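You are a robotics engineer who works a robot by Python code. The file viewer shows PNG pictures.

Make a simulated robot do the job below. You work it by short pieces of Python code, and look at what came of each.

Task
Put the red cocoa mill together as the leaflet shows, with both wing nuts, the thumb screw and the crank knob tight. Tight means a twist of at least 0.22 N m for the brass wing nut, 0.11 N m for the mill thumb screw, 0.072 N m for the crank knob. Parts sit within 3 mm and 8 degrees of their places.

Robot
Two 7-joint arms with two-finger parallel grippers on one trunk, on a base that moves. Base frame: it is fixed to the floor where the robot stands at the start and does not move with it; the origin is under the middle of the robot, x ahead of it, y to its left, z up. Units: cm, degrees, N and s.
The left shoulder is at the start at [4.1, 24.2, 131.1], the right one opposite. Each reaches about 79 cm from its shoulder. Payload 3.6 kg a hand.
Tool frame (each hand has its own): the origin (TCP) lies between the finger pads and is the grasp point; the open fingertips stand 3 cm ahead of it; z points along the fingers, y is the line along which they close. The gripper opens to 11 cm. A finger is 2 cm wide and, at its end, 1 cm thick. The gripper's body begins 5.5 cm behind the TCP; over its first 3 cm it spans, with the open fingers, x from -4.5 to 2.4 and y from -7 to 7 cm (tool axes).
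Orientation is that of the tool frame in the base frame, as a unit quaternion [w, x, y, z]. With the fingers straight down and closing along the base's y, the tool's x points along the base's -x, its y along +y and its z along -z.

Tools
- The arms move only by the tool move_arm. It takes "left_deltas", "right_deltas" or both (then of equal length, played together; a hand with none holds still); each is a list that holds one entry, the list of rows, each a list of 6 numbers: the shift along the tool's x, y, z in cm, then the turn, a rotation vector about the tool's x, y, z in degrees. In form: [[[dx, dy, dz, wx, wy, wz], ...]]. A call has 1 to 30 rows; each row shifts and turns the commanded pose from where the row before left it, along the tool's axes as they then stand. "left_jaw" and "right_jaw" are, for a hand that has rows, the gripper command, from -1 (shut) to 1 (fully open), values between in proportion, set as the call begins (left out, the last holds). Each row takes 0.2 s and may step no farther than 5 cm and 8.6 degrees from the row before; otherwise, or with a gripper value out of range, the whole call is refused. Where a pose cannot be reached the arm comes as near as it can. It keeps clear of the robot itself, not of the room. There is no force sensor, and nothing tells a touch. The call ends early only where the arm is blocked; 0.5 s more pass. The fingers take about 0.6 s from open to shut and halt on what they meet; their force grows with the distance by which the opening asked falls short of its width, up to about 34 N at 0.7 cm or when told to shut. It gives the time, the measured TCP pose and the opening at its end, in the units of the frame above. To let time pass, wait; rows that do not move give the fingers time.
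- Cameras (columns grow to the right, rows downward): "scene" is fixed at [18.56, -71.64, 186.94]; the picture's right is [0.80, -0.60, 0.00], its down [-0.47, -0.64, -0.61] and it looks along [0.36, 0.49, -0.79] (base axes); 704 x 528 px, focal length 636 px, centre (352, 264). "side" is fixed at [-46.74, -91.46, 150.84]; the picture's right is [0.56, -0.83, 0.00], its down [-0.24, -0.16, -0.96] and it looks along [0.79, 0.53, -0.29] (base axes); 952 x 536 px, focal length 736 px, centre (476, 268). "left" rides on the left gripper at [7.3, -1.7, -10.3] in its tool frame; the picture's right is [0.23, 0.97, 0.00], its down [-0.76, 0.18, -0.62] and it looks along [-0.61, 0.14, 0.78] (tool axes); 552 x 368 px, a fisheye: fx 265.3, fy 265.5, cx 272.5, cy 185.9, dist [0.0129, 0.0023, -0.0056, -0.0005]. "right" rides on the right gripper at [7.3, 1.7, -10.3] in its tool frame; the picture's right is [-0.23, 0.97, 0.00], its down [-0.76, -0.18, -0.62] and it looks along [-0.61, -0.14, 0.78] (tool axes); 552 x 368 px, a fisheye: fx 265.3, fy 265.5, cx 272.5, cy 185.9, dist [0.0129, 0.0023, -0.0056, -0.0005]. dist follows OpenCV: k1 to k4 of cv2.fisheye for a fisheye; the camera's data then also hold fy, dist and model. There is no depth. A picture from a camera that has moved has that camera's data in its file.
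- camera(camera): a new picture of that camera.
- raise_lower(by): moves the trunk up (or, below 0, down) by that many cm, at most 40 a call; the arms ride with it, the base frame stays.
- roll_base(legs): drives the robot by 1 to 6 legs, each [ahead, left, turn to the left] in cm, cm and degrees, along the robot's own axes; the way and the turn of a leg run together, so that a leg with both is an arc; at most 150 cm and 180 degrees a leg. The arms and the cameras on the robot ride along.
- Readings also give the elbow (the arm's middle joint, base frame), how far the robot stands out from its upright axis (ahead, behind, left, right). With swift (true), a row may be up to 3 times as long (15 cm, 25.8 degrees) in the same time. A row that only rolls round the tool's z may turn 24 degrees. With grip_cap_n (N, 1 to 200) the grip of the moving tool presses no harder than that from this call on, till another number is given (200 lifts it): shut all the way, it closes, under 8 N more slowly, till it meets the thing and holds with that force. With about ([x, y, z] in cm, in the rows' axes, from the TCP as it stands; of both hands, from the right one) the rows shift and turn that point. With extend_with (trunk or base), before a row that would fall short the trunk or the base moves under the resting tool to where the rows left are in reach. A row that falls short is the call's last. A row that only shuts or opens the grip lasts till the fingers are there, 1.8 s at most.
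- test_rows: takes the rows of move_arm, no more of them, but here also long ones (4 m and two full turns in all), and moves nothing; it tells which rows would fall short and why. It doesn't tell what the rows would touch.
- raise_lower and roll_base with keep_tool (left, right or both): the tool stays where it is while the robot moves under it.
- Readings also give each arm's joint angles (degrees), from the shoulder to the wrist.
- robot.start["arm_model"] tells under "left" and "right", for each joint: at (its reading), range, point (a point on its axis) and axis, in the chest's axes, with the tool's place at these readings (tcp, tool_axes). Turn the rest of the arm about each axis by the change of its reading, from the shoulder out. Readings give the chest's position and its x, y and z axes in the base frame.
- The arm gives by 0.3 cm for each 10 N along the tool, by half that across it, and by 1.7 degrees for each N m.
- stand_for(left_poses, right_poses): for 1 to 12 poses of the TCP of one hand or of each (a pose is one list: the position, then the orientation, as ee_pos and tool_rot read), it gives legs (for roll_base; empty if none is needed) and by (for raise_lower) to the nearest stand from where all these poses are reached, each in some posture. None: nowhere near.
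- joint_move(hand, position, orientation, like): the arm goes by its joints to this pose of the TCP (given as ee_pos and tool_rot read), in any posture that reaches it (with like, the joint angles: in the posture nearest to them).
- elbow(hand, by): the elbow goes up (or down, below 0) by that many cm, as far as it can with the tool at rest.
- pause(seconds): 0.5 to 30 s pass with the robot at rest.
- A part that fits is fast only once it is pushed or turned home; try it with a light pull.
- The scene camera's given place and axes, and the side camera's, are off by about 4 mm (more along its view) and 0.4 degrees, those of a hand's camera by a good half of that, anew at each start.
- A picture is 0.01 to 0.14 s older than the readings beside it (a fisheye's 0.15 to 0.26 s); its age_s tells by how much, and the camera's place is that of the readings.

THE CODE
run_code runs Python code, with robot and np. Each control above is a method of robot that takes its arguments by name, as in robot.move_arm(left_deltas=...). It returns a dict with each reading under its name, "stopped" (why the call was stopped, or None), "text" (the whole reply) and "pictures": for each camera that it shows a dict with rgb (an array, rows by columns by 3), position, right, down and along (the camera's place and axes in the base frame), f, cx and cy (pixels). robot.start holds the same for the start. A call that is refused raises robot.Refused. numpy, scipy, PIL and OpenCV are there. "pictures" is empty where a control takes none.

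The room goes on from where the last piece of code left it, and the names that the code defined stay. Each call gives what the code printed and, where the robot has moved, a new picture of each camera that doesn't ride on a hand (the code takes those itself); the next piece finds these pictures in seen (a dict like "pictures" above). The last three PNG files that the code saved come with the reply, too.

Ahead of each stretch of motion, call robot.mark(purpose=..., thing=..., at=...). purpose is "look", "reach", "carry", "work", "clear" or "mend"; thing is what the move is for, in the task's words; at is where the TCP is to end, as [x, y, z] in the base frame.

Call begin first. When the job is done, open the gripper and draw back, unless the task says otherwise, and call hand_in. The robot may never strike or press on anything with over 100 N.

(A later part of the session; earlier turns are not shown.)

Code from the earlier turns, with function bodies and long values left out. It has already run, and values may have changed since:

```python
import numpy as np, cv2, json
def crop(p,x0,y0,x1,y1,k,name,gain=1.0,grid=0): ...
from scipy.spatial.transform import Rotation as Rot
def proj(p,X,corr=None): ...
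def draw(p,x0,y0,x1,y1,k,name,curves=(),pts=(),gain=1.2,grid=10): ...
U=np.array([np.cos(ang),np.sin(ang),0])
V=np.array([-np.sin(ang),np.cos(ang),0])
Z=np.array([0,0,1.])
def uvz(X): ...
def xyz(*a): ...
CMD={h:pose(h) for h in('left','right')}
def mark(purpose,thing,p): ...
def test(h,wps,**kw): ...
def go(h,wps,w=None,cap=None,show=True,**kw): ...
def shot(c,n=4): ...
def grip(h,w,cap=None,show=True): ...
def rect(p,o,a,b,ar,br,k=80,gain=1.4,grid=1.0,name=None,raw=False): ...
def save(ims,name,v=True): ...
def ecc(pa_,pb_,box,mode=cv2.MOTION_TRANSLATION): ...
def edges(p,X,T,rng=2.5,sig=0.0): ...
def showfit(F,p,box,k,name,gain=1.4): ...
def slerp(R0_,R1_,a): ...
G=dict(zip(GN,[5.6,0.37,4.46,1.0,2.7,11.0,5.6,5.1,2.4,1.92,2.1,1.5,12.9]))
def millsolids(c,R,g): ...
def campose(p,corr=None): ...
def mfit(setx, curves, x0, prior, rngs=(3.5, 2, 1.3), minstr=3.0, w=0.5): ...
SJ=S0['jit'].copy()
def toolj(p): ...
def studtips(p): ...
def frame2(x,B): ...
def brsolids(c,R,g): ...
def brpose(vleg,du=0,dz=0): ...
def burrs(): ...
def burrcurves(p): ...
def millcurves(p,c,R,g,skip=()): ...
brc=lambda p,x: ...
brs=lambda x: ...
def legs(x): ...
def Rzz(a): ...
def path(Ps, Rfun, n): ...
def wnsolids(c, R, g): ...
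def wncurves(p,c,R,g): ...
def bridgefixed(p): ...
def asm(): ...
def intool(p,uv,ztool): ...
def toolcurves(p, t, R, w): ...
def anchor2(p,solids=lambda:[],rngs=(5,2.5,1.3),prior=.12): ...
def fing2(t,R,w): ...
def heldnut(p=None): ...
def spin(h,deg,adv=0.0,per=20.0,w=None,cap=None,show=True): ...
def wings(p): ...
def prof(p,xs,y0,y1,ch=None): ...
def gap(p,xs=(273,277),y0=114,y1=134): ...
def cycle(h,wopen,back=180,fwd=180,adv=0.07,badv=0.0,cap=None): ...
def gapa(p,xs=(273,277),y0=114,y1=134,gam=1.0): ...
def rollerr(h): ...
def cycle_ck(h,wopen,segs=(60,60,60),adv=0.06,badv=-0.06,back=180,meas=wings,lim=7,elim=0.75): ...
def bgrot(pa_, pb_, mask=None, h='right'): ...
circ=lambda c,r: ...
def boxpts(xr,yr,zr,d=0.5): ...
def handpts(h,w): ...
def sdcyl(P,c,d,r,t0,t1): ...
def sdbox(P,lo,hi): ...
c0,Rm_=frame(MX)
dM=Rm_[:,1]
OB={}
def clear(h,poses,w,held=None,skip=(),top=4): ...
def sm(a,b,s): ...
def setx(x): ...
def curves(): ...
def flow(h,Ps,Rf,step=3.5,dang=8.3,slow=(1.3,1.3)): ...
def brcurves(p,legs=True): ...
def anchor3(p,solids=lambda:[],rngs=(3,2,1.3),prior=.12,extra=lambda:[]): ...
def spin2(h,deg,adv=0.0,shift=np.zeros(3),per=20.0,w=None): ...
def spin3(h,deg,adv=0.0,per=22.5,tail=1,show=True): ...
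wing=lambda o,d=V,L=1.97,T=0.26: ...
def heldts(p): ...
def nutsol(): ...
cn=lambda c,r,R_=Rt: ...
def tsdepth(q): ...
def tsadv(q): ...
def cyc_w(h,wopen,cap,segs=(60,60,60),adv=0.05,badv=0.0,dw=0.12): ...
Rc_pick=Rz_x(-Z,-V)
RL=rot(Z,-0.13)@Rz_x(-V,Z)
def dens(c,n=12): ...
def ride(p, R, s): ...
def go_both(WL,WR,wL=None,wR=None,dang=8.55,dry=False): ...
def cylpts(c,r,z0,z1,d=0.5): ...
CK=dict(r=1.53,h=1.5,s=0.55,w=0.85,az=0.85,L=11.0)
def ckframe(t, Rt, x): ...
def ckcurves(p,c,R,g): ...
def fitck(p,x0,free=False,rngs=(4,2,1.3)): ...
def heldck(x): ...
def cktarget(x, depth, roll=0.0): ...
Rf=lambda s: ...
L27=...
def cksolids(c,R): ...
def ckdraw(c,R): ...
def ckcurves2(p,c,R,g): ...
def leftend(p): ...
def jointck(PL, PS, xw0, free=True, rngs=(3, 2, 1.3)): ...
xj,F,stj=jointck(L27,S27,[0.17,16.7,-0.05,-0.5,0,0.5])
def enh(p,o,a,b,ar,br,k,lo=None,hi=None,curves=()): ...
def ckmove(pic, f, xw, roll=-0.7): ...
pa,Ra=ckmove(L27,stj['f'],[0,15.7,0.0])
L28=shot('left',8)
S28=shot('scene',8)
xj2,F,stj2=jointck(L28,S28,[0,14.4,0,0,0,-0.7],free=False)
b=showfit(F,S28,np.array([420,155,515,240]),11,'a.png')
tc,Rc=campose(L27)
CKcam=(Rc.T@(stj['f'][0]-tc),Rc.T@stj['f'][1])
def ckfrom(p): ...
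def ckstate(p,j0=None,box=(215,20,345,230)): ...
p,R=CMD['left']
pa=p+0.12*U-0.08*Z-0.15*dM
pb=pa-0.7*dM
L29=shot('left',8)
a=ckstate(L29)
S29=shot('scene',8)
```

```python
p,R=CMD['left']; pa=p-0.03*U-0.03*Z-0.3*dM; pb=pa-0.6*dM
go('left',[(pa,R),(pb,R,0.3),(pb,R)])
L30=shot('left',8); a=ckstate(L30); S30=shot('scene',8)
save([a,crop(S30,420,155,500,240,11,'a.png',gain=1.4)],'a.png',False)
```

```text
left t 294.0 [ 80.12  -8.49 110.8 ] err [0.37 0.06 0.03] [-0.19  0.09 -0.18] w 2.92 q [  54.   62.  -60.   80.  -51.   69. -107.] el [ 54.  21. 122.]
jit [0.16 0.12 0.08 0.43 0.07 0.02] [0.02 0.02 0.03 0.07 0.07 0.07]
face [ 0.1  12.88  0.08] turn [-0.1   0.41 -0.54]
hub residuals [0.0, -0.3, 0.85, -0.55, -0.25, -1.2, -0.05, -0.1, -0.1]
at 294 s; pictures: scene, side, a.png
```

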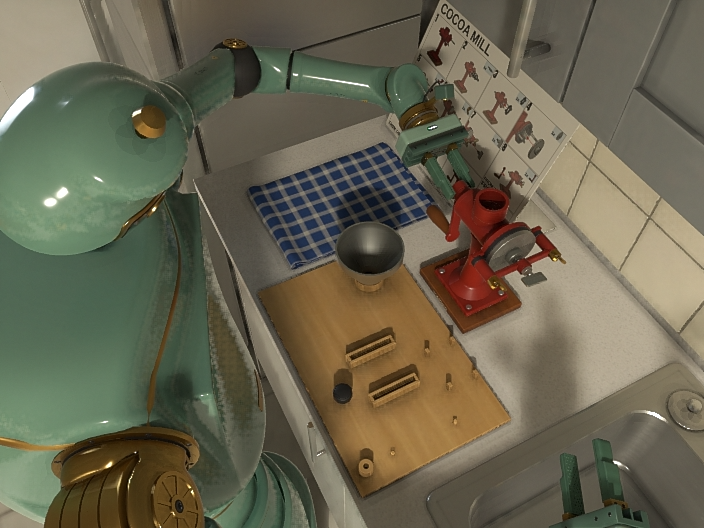

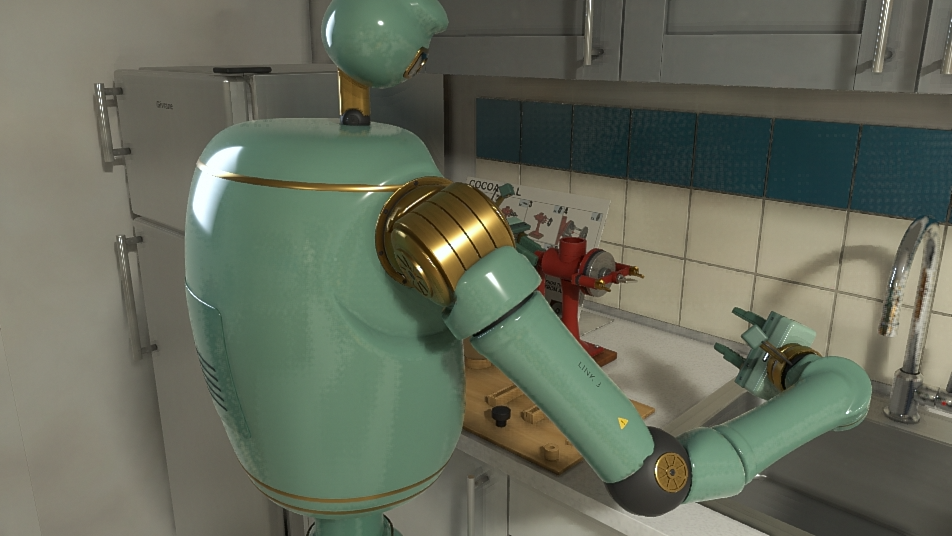

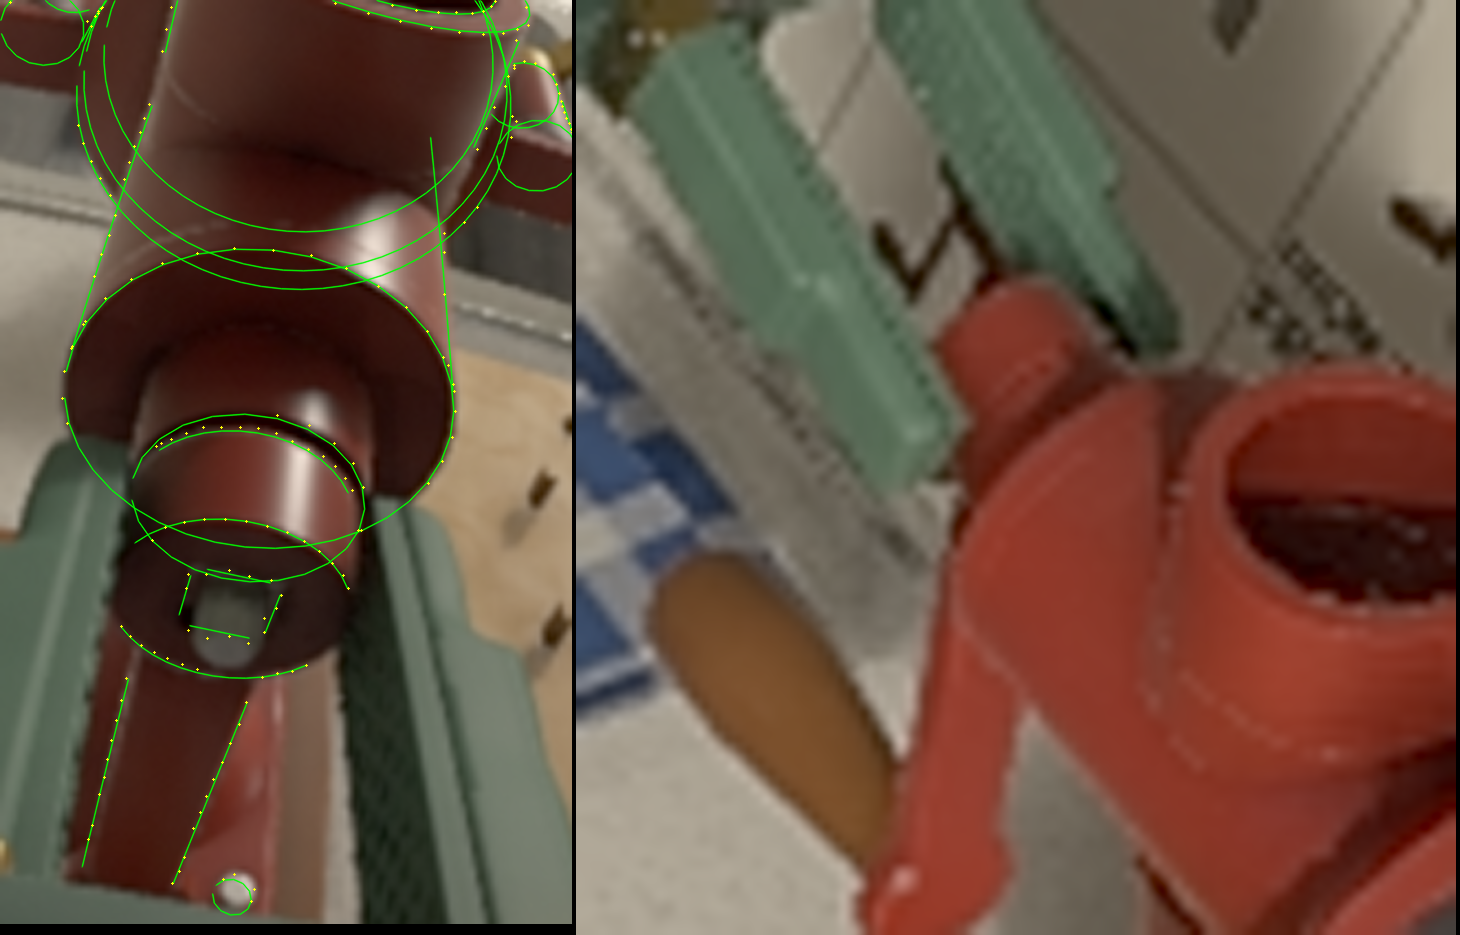

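```python
p,R=CMD['left']; pb=p-0.04*U-0.03*Z-0.8*dM
go('left',[(pb,R,0.3),(pb,R)])
L31=shot('left',8); a=ckstate(L31); S31=shot('scene',8)
save([a,crop(S31,420,155,500,240,11,'a.png',gain=1.4)],'a.png',False)
```

```text
left t 294.9 [ 80.1   -8.52 110.82] err [0.39 0.84 0.08] [-0.08 -0.03 -0.08] w 2.92 q [  54.   62.  -60.   80.  -51.   68. -106.] el [ 54.  21. 122.]
jit [ 0.15 -0.03  0.24  0.51  0.15 -0.  ] [0.02 0.02 0.03 0.07 0.07 0.06]
face [ 0.08 12.63  0.05] turn [-0.07  0.43 -0.53]
hub residuals [0.0, -0.25, 0.7, -0.3, 0.8, 2.1, -0.2, -0.1, -0.2]
at 295 s; pictures: scene, side, a.png
```

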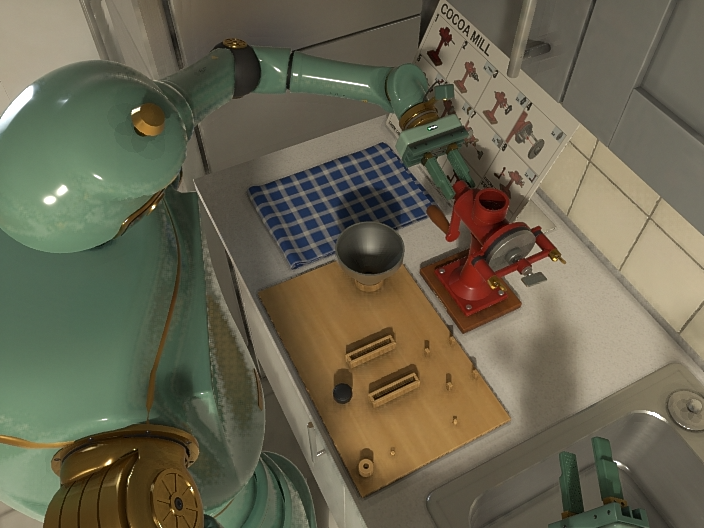

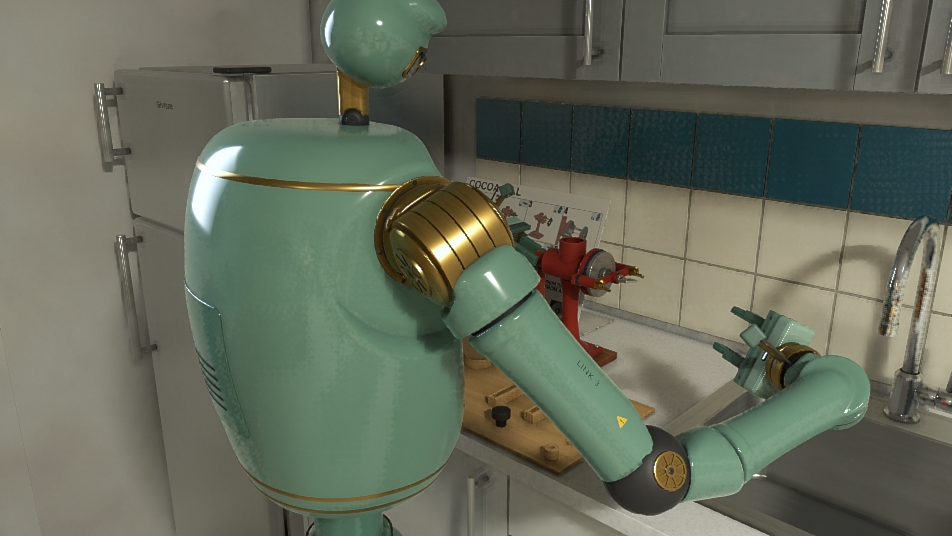

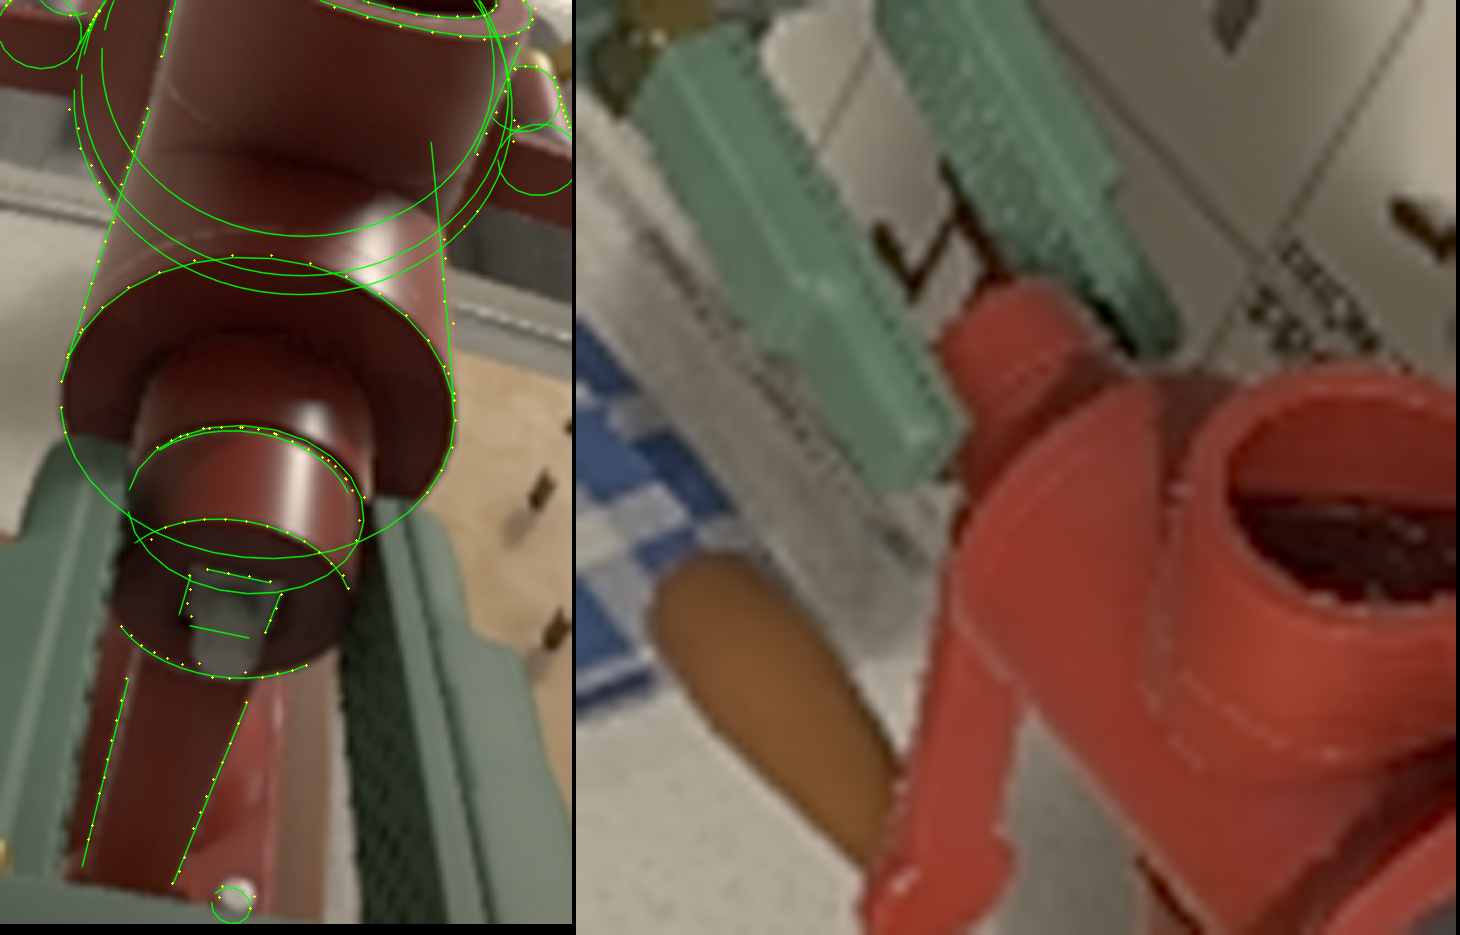

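```python
p,R=CMD['left']; pb=p+0.85*dM
go('left',[(pb,R,0.3),(pb,R)])
L32=shot('left',8); a=ckstate(L32); S32=shot('scene',8)
for q in (S30,S32): print(ecc(S31,q,(424,203,456,240)))
save([crop(q,225,95,315,185,8,'a.png',gain=1.8) for q in (L31,L32)],'b.png',False)
```

```text
left t 296.0 [ 79.79  -8.36 110.67] err [ 0.08  0.14 -0.07] [-0.25  0.02 -0.13] w 2.92 q [  53.   62.  -59.   81.  -51.   69. -107.] el [ 54.  22. 122.]
jit [ 0.09 -0.09  0.27  0.42  0.1   0.04] [0.02 0.02 0.03 0.07 0.07 0.07]
face [-0.06 12.67  0.01] turn [ 0.05  0.52 -0.56]
hub residuals [0.0, -0.3, 0.8, -0.45, -0.3, 1.9, -0.2, -0.1, -0.1]
(0.98, array([-0.11, -0.01], dtype=float32))
(0.94, array([-0.79,  0.18], dtype=float32))
at 296 s; pictures: scene, side, a.png, b.png
```

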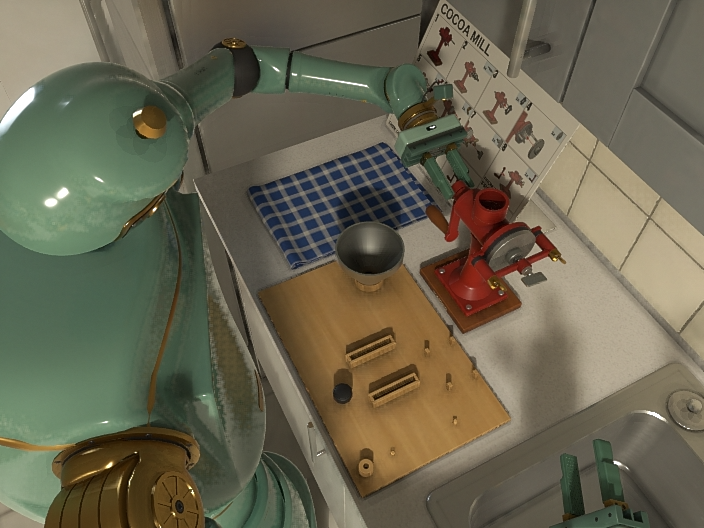

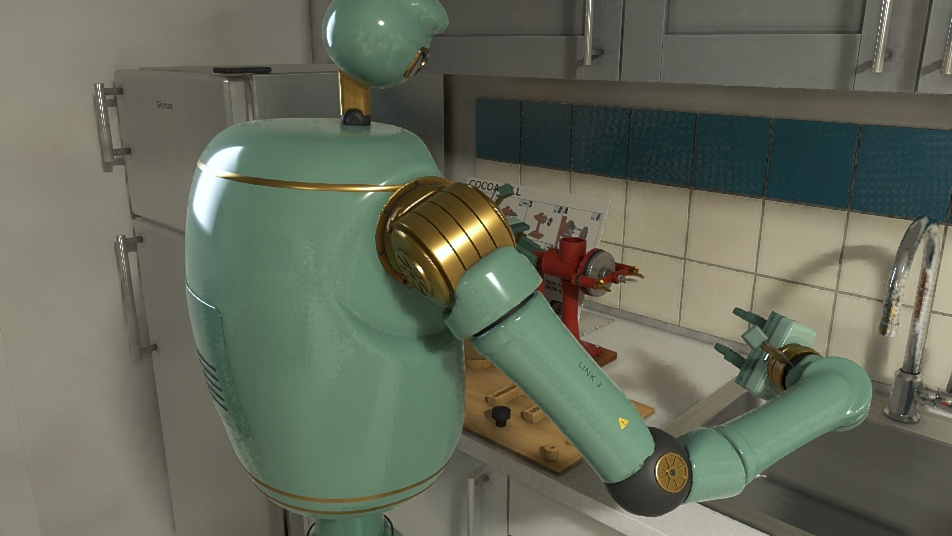

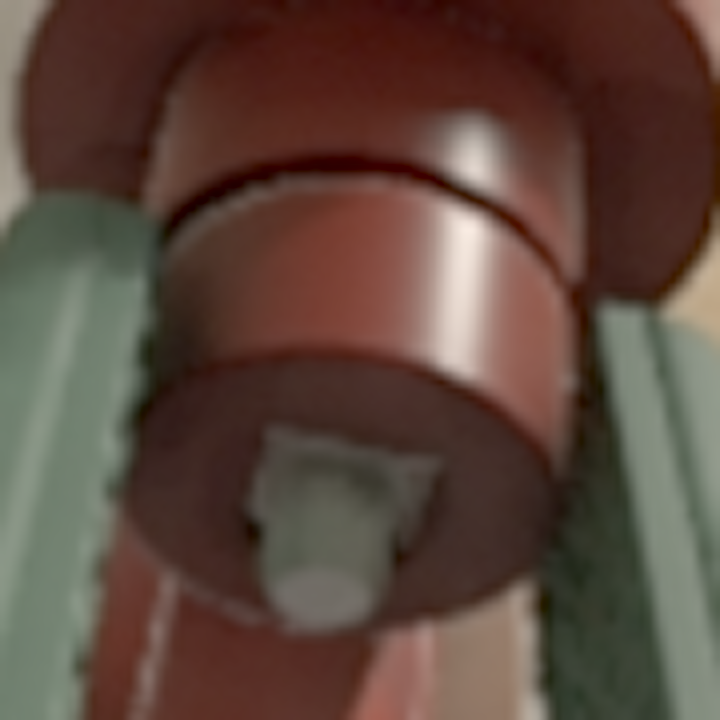

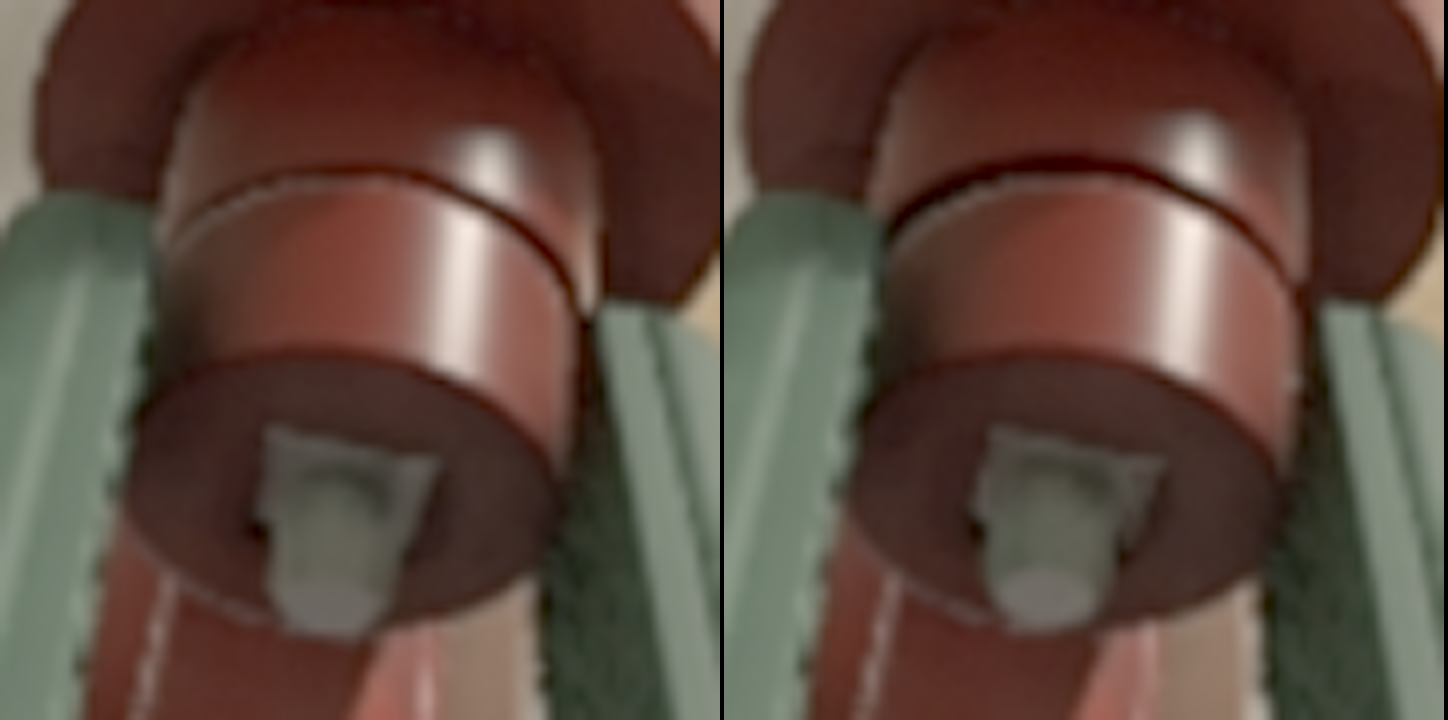

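```python
p,R=CMD['left']; pb=p-0.6*dM+0.05*U
go('left',[(pb,R,0.3),(pb,R)])
L33=shot('left',6); S33=shot('scene',8)
mark('clear','crank',pb+8*dM)
grip('left',5.0)
L34=shot('left',8); S34=shot('scene',8)
print(ecc(S31,S33,(424,203,456,240)),ecc(S31,S34,(424,203,456,240)))
save([crop(q,225,95,315,185,8,'b.png',gain=1.8) for q in (L33,L34)],'b.png',False)
```

```text
left t 296.8 [ 79.83  -8.59 110.86] err [0.07 0.51 0.12] [ 0.02  0.09 -0.06] w 2.92 q [  54.   62.  -59.   81.  -51.   68. -106.] el [ 54.  22. 122.]
grip 5.02 [ 79.76  -8.93 110.74] None t 297.6
(0.93, array([-0.59,  0.4 ], dtype=float32)) (0.76, array([-0.06,  1.88], dtype=float32))
at 298 s; pictures: scene, side, b.png
```

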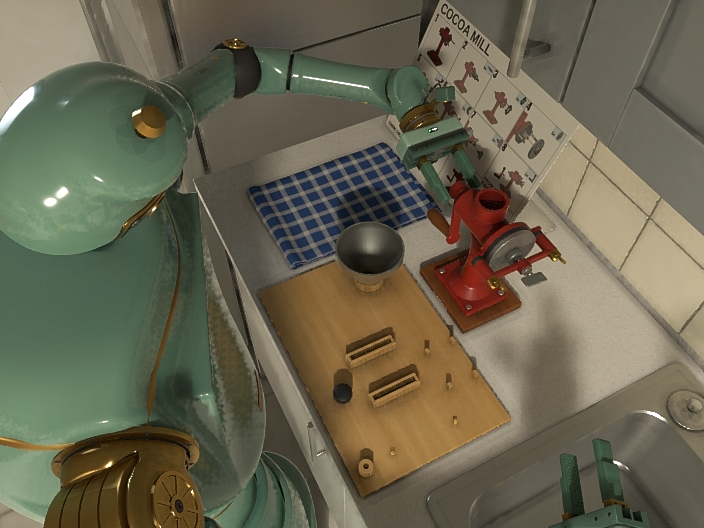

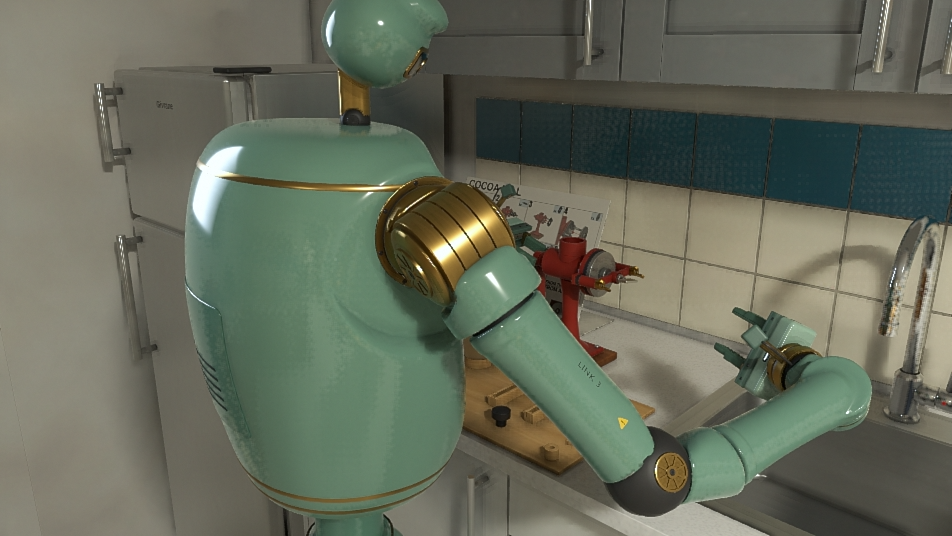

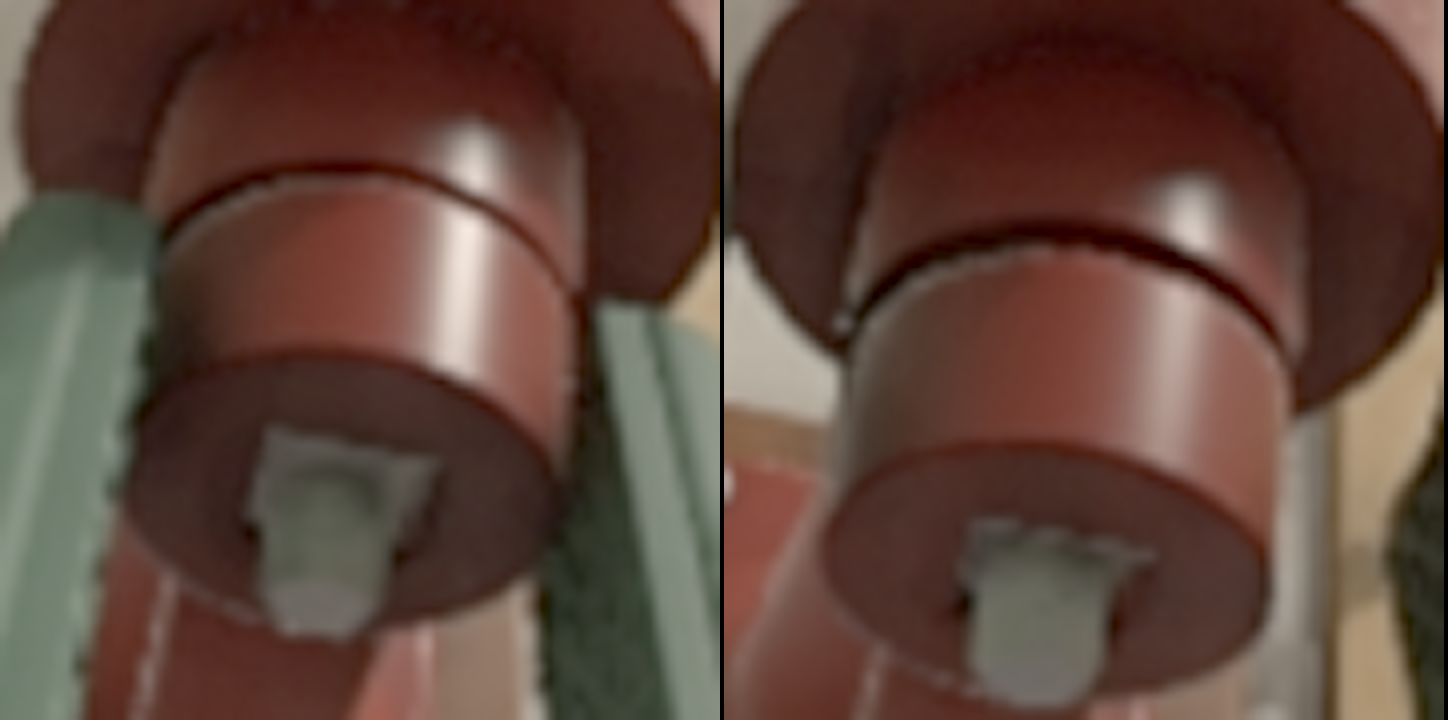

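```python
OB['crank']=[(c0,dM,1.5,12.6,14.3),(c0+13.0*dM,Z,0.95,-11,0),(c0-11.15*Z,dM,1.4,12.3,20.7)]
kn=xyz(49.53,-27.76,94.28)
Rk=Rc_pick@Rzz(-120); pk=kn+(2.87-1.2)*Z; prek=pk+3.2*Z
p0,R0_=CMD['left']
Ps=[p0,p0+4.6*dM+0.5*Z,xyz(73,-4,112.5),xyz(61,-15,109),xyz(51.5,-26,102.5),prek]
def Rf(s):
    a=np.clip((s-0.2)/0.68,0,1); b=np.clip((s-0.16)/0.75,0,1)
    return slerp(R0_,Rc_pick,a)@Rzz(-120*b)
W=flow('left',Ps,Rf,step=4); print(len(W)); print(clear('left',W[1:],5.0,top=5)); print(test('left',W+[(pk,Rk,5)],dang=8.55))
S35=shot('scene',8); S35['jit']=SJ.copy(); D35=shot('side',8)
a=rect(S35,kn,U,V,(-2.5,2.5),(-2.5,2.5),k=130,grid=0.5,gain=1.8); t_,_=campose(D35); e=np.cross(Z,kn-t_); e/=np.linalg.norm(e)
b=rect(D35,kn,-e,Z,(-2.5,2.5),(-3.8,1.2),k=130,grid=0.5,gain=1.8); save([a,b],'a.png',False)
```

```text
22
[((2.02, 20), ('finger', 'knob')), ((2.31, 0), ('finger', 'mill')), ((2.63, 0), ('finger', 'crank')), ((2.65, 20), ('finger', 'racks')), ((3.74, 11), ('finger', 'hopper'))]
every row is in reach
at 298 s; pictures: scene, side, a.png
```

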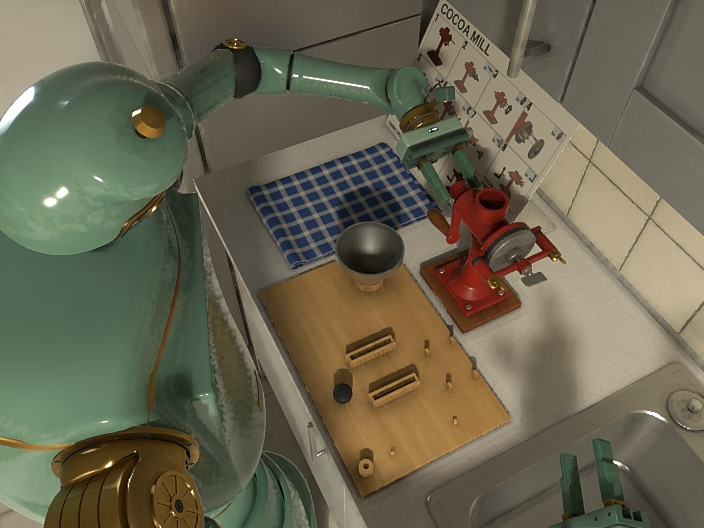

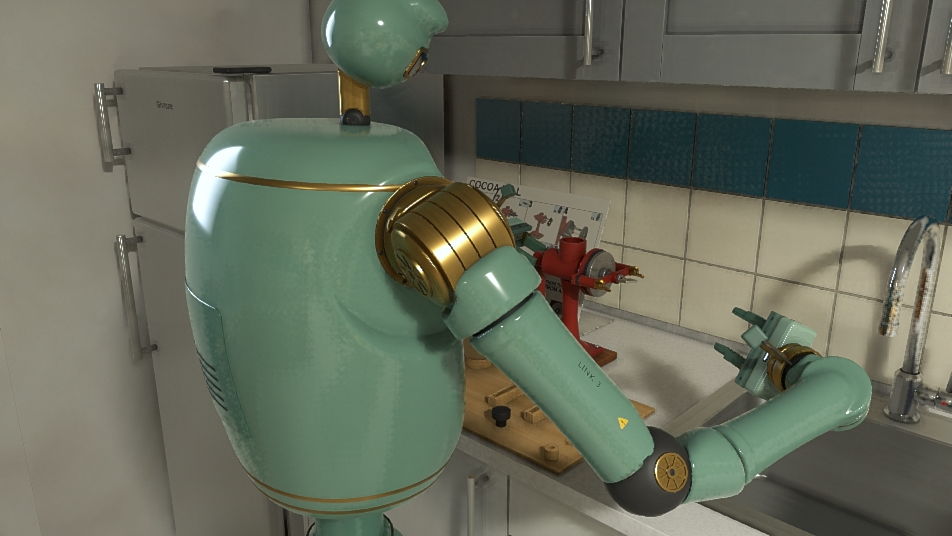

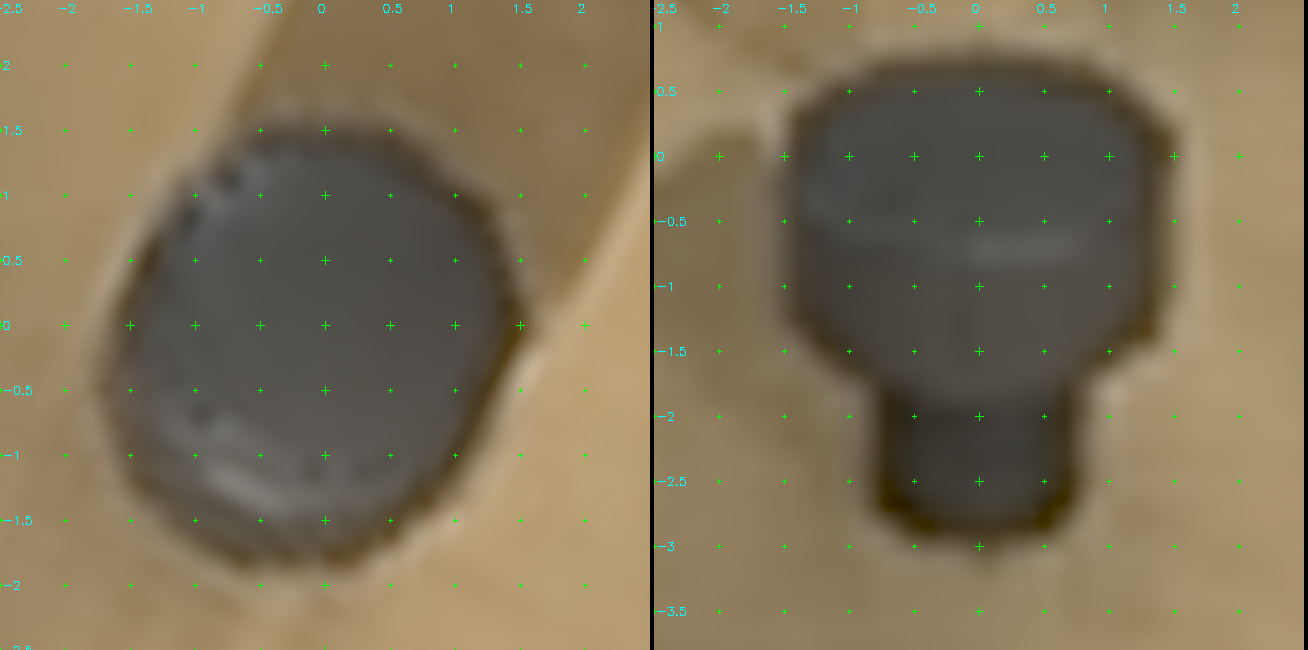

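```python
mark('reach','crank knob',pk)
go('left',W+[W[-1]],dang=8.55)
L35=shot('left',8); L35['jit']=np.zeros(6); t,Rt=toolj(L35); print(uvz(t))
a=rect(L35,t+(t[2]-94.28)*Rt[:,2],Rt[:,1],Rt[:,0],(-3,3),(-3,3),k=140,grid=0.5,gain=1.8,name='a.png')
```

```text
left t 302.5 [ 49.43 -27.48  99.1 ] err [-0.1   0.28 -0.05] [ 0.    0.   -0.35] w 5.02 q [  71.   17.  -97.  121. -150.  110.  116.] el [ 62.  -2. 119.]
[ 49.54 -27.54  99.32]
at 302 s; pictures: scene, side, a.png
```

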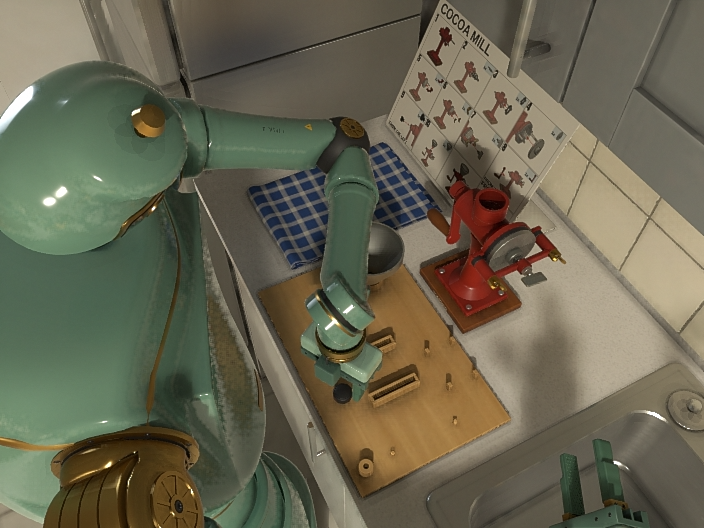

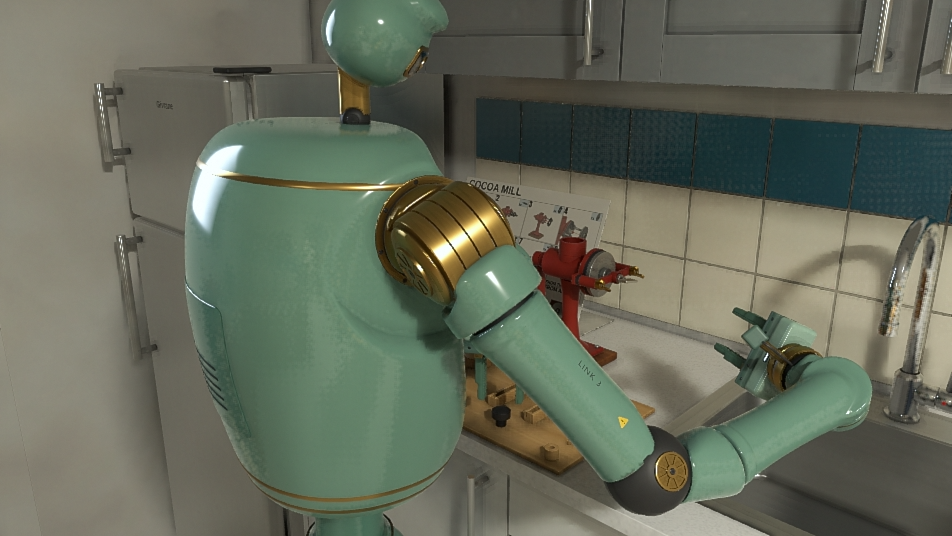

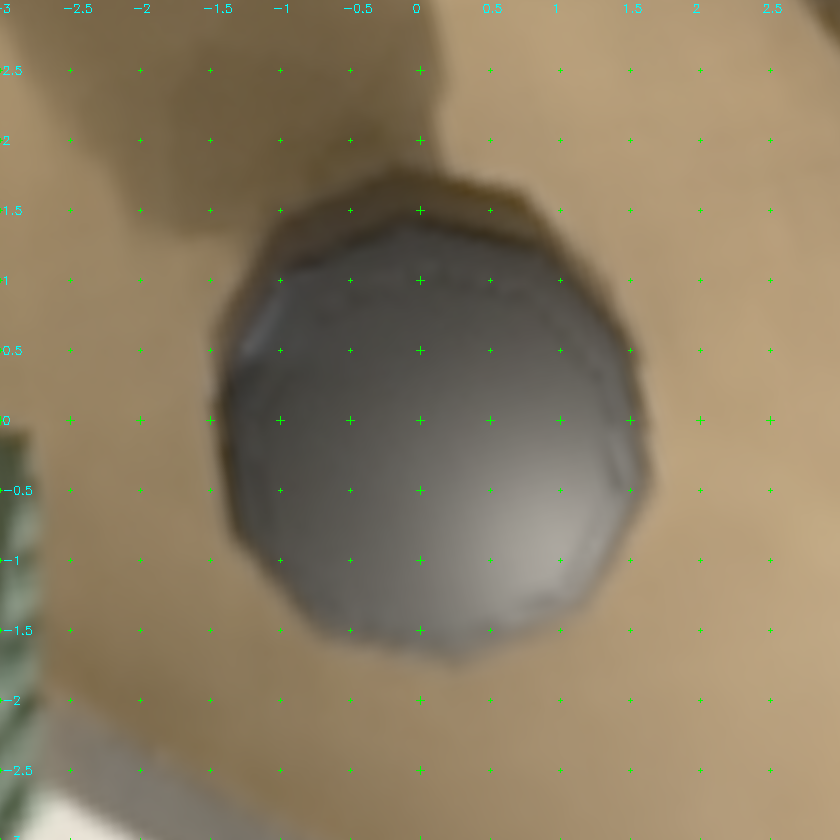

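```python
p,R=CMD['left']; pg=p+R@np.array([-0.12,0.1,3.3]); Rk2=R@Rzz(-6.2)
go('left',[(p+R@np.array([-0.12,0.1,1.6]),Rk2),(pg,Rk2,0.9),(pg,Rk2)],w=4.2)
L36=shot('left',8); L36['jit']=np.zeros(6); t,Rt=toolj(L36); print(uvz(t))
a=rect(L36,t+1.68*Rt[:,2],Rt[:,1],Rt[:,0],(-3,3),(-3,3),k=140,grid=0.5,gain=1.8)
D36=shot('side',8); b=draw(D36,470,380,535,440,13,'a.png',pts=[t+k*Rt[:,2]+s*2.1*Rt[:,1]+x*Rt[:,0] for k in(2.87,) for s in(1,-1) for x in(1,-1)],gain=1.3)
save([a,b],'a.png',False)
```

```text
left t 303.6 [ 49.53 -27.77  95.89] err [0.06 0.14 0.04] [ 0.    0.   -0.35] w 4.19 q [  70.   16. -101.  118. -150.  103.  124.] el [ 62.  -2. 119.]
[ 49.6  -27.71  95.87]
at 304 s; pictures: scene, side, a.png
```

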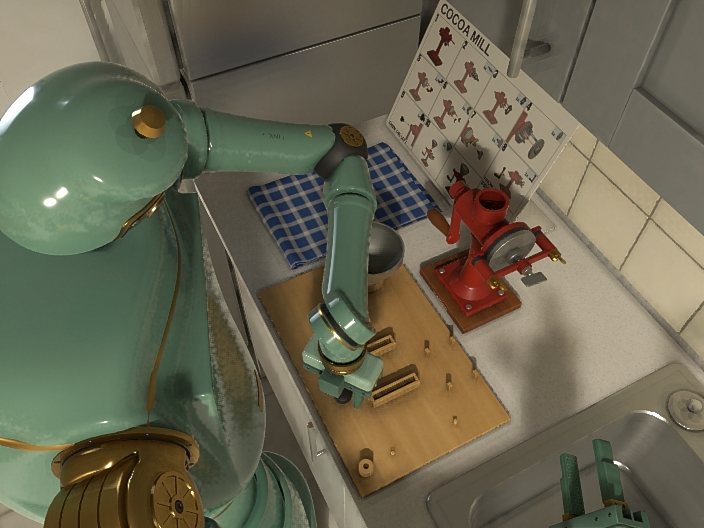

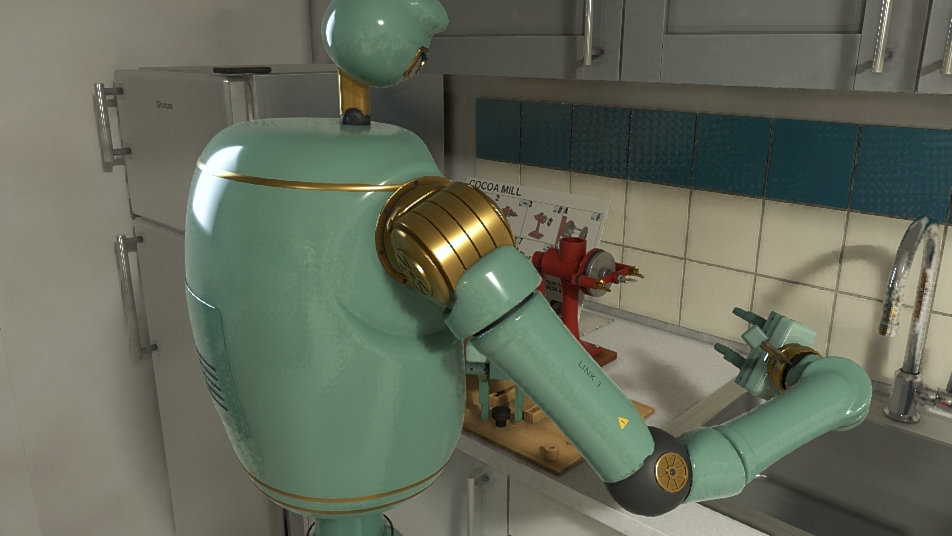

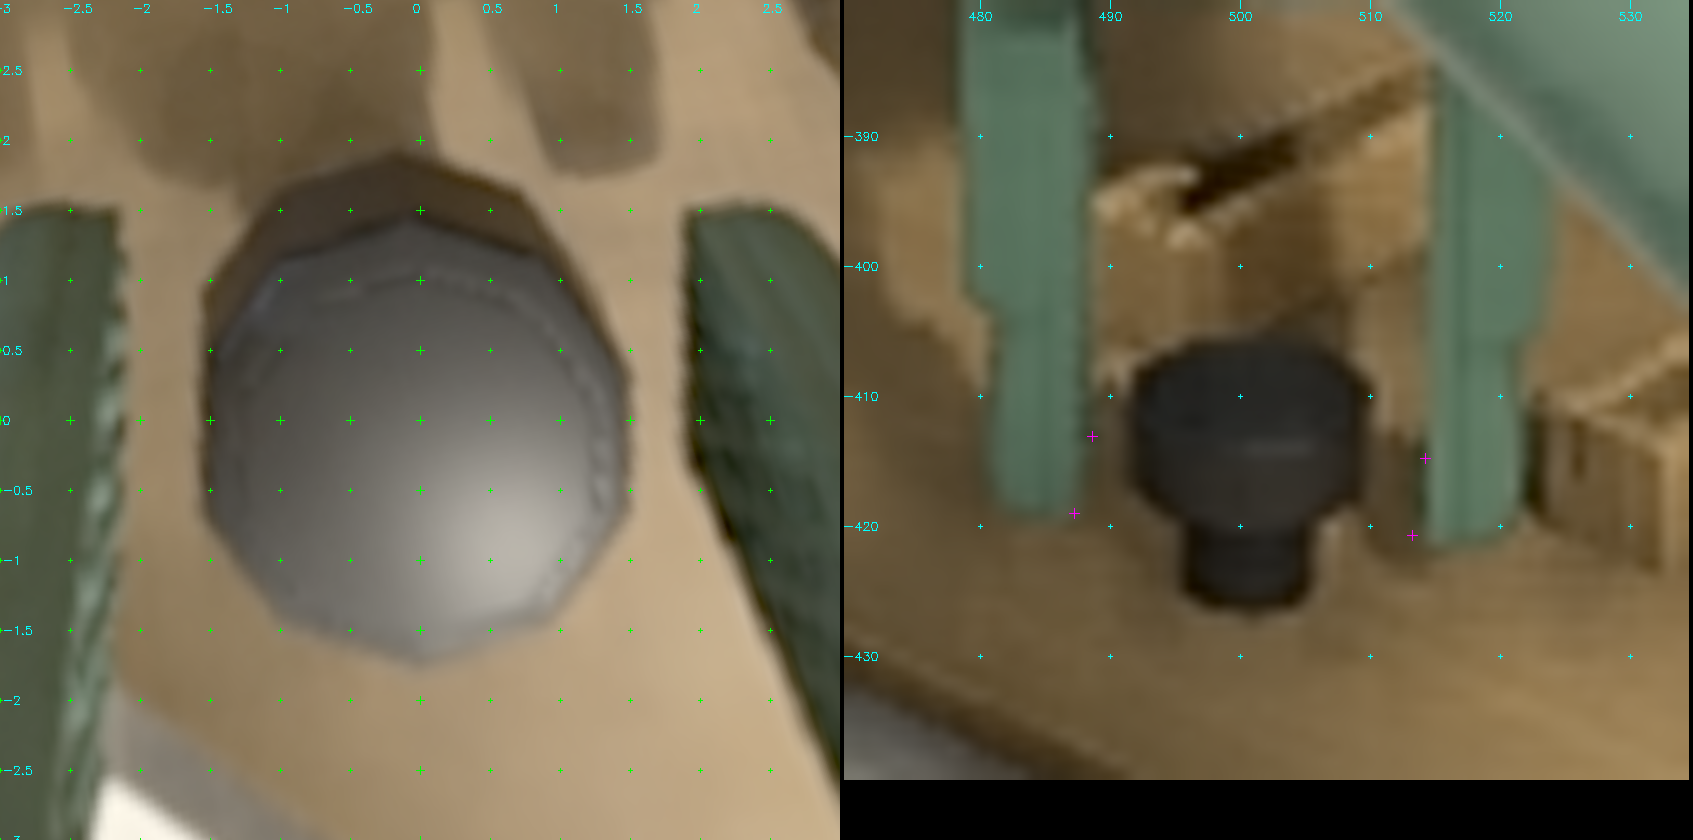

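```python
p,R=CMD['left']; pg=p+R@np.array([-0.06,0,0])
go('left',[(pg,R),(pg,R),(pg,R)],w=0)
L37=shot('left',8); L37['jit']=np.zeros(6); t,Rt=toolj(L37)
a=rect(L37,t+1.55*Rt[:,2],Rt[:,1],Rt[:,0],(-3,3),(-3,3),k=140,grid=0.5,gain=1.8,name='a.png')
OB.pop('knob')
heldK=np.vstack([cylpts((0,0),1.58,1.55,2.75),cylpts((0,0),0.8,2.7,4.15)])
p0,R0_=CMD['left']; RK0=RL@Rzz(-270)
preK=c0+(15.2+1.0+4.15)*dM-0.05*Z
Ps=[p0,p0+4*Z,xyz(54,-22.5,105),xyz(64,-11,110),xyz(74,-3.5,111),preK+1.3*dM+0.1*Z,preK]
def Rf(s):
    a=np.clip((s-0.1)/0.72,0,1); b=np.clip((s-0.06)/0.85,0,1)
    return slerp(Rc_pick,RL,a)@Rzz(-126.2+(-270+126.2)*b)
print(np.degrees(Rot.from_matrix(Rf(0).T@R0_).magnitude()))
W=flow('left',Ps,Rf,step=4); print(len(W)); print(clear('left',W[1:],2.9,held=heldK,top=6)); print(test('left',W,dang=8.55))
```

```text
left t 304.6 [ 49.44 -27.84  95.88] err [0.02 0.1  0.03] [ 0.11  0.04 -0.35] w 3.04 q [  70.   16. -101.  118. -150.  103.  124.] el [ 62.  -2. 118.]
2.7835588306620885e-14
24
[((0.9, 22), ('held', 'mill')), ((1.9, 22), ('held', 'crank')), ((2.25, 22), ('finger', 'mill')), ((3.15, 0), ('finger', 'racks')), ((3.15, 22), ('finger', 'crank')), ((3.19, 0), ('held', 'racks'))]
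every row is in reach
at 305 s; pictures: scene, side, a.png
```

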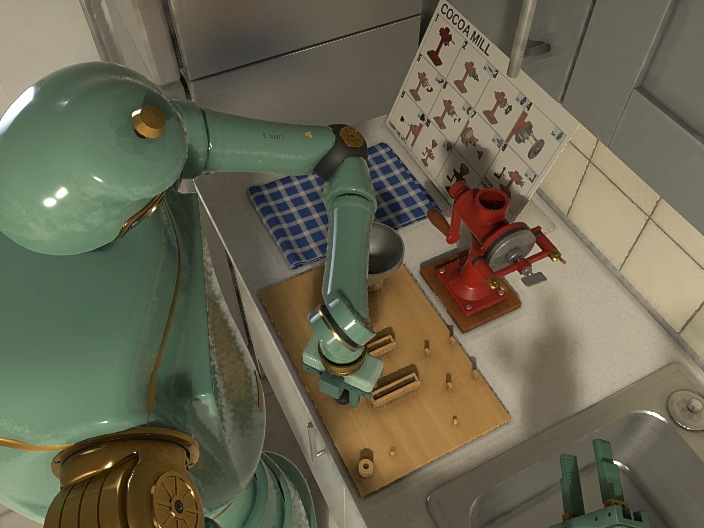

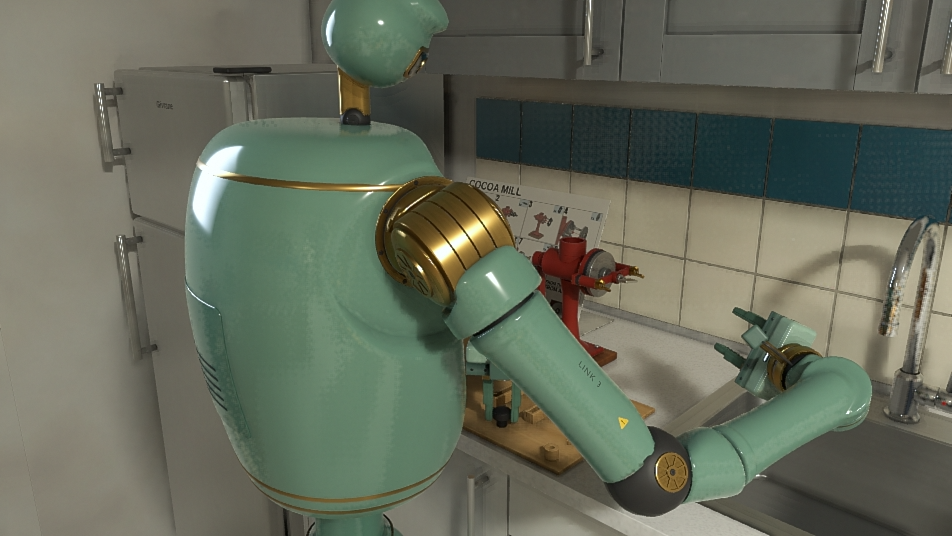

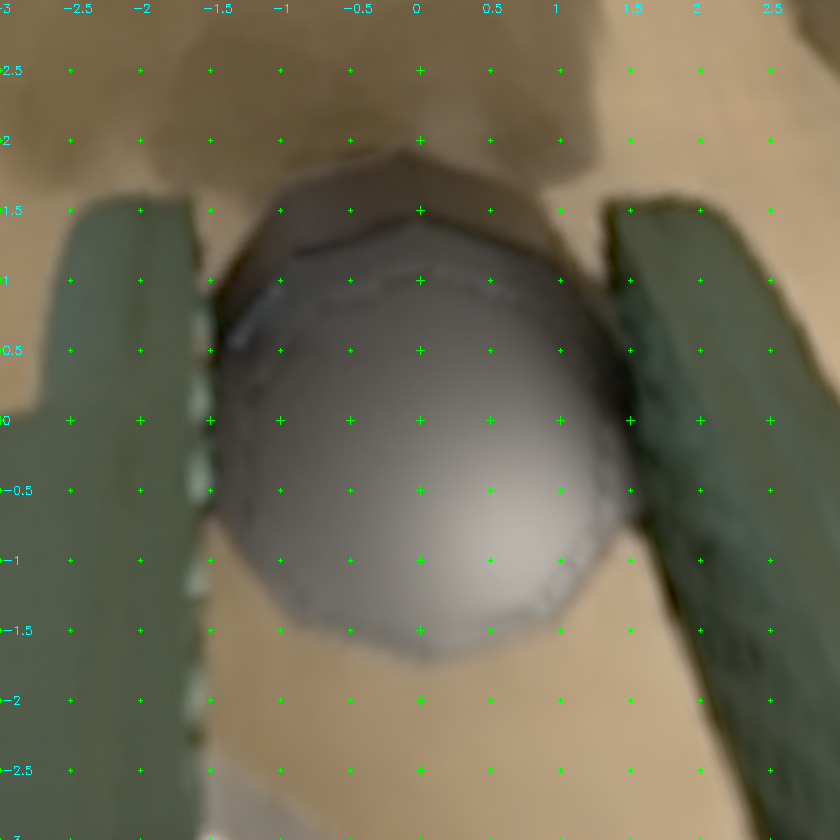

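```python
mark('carry','crank knob',preK-1.0*dM)
Ps[-1]=preK+0.2*RK0[:,0]+0.1*dM; Ps[-2]=Ps[-1]+1.3*dM+0.1*Z
W=flow('left',Ps,Rf,step=4)
go('left',W+[W[-1]],dang=8.55)
L38=shot('left',8); S38=shot('scene',10); S38['jit']=SJ.copy(); D38=shot('side',8)
a=crop(L38,150,0,410,240,3.6,'a.png',gain=1.6,grid=20); b=crop(S38,420,150,490,220,12,'a.png',gain=1.5,grid=10); save([a,b],'a.png',False)
```

```text
left t 310.1 [ 79.55  -3.52 109.7 ] err [-0.15  0.29 -0.32] [-0.25  0.06 -0.03] w 3.04 q [ 38.  57. -43.  67. -45.  88. 141.] el [ 52.  21. 117.]
at 310 s; pictures: scene, side, a.png
```

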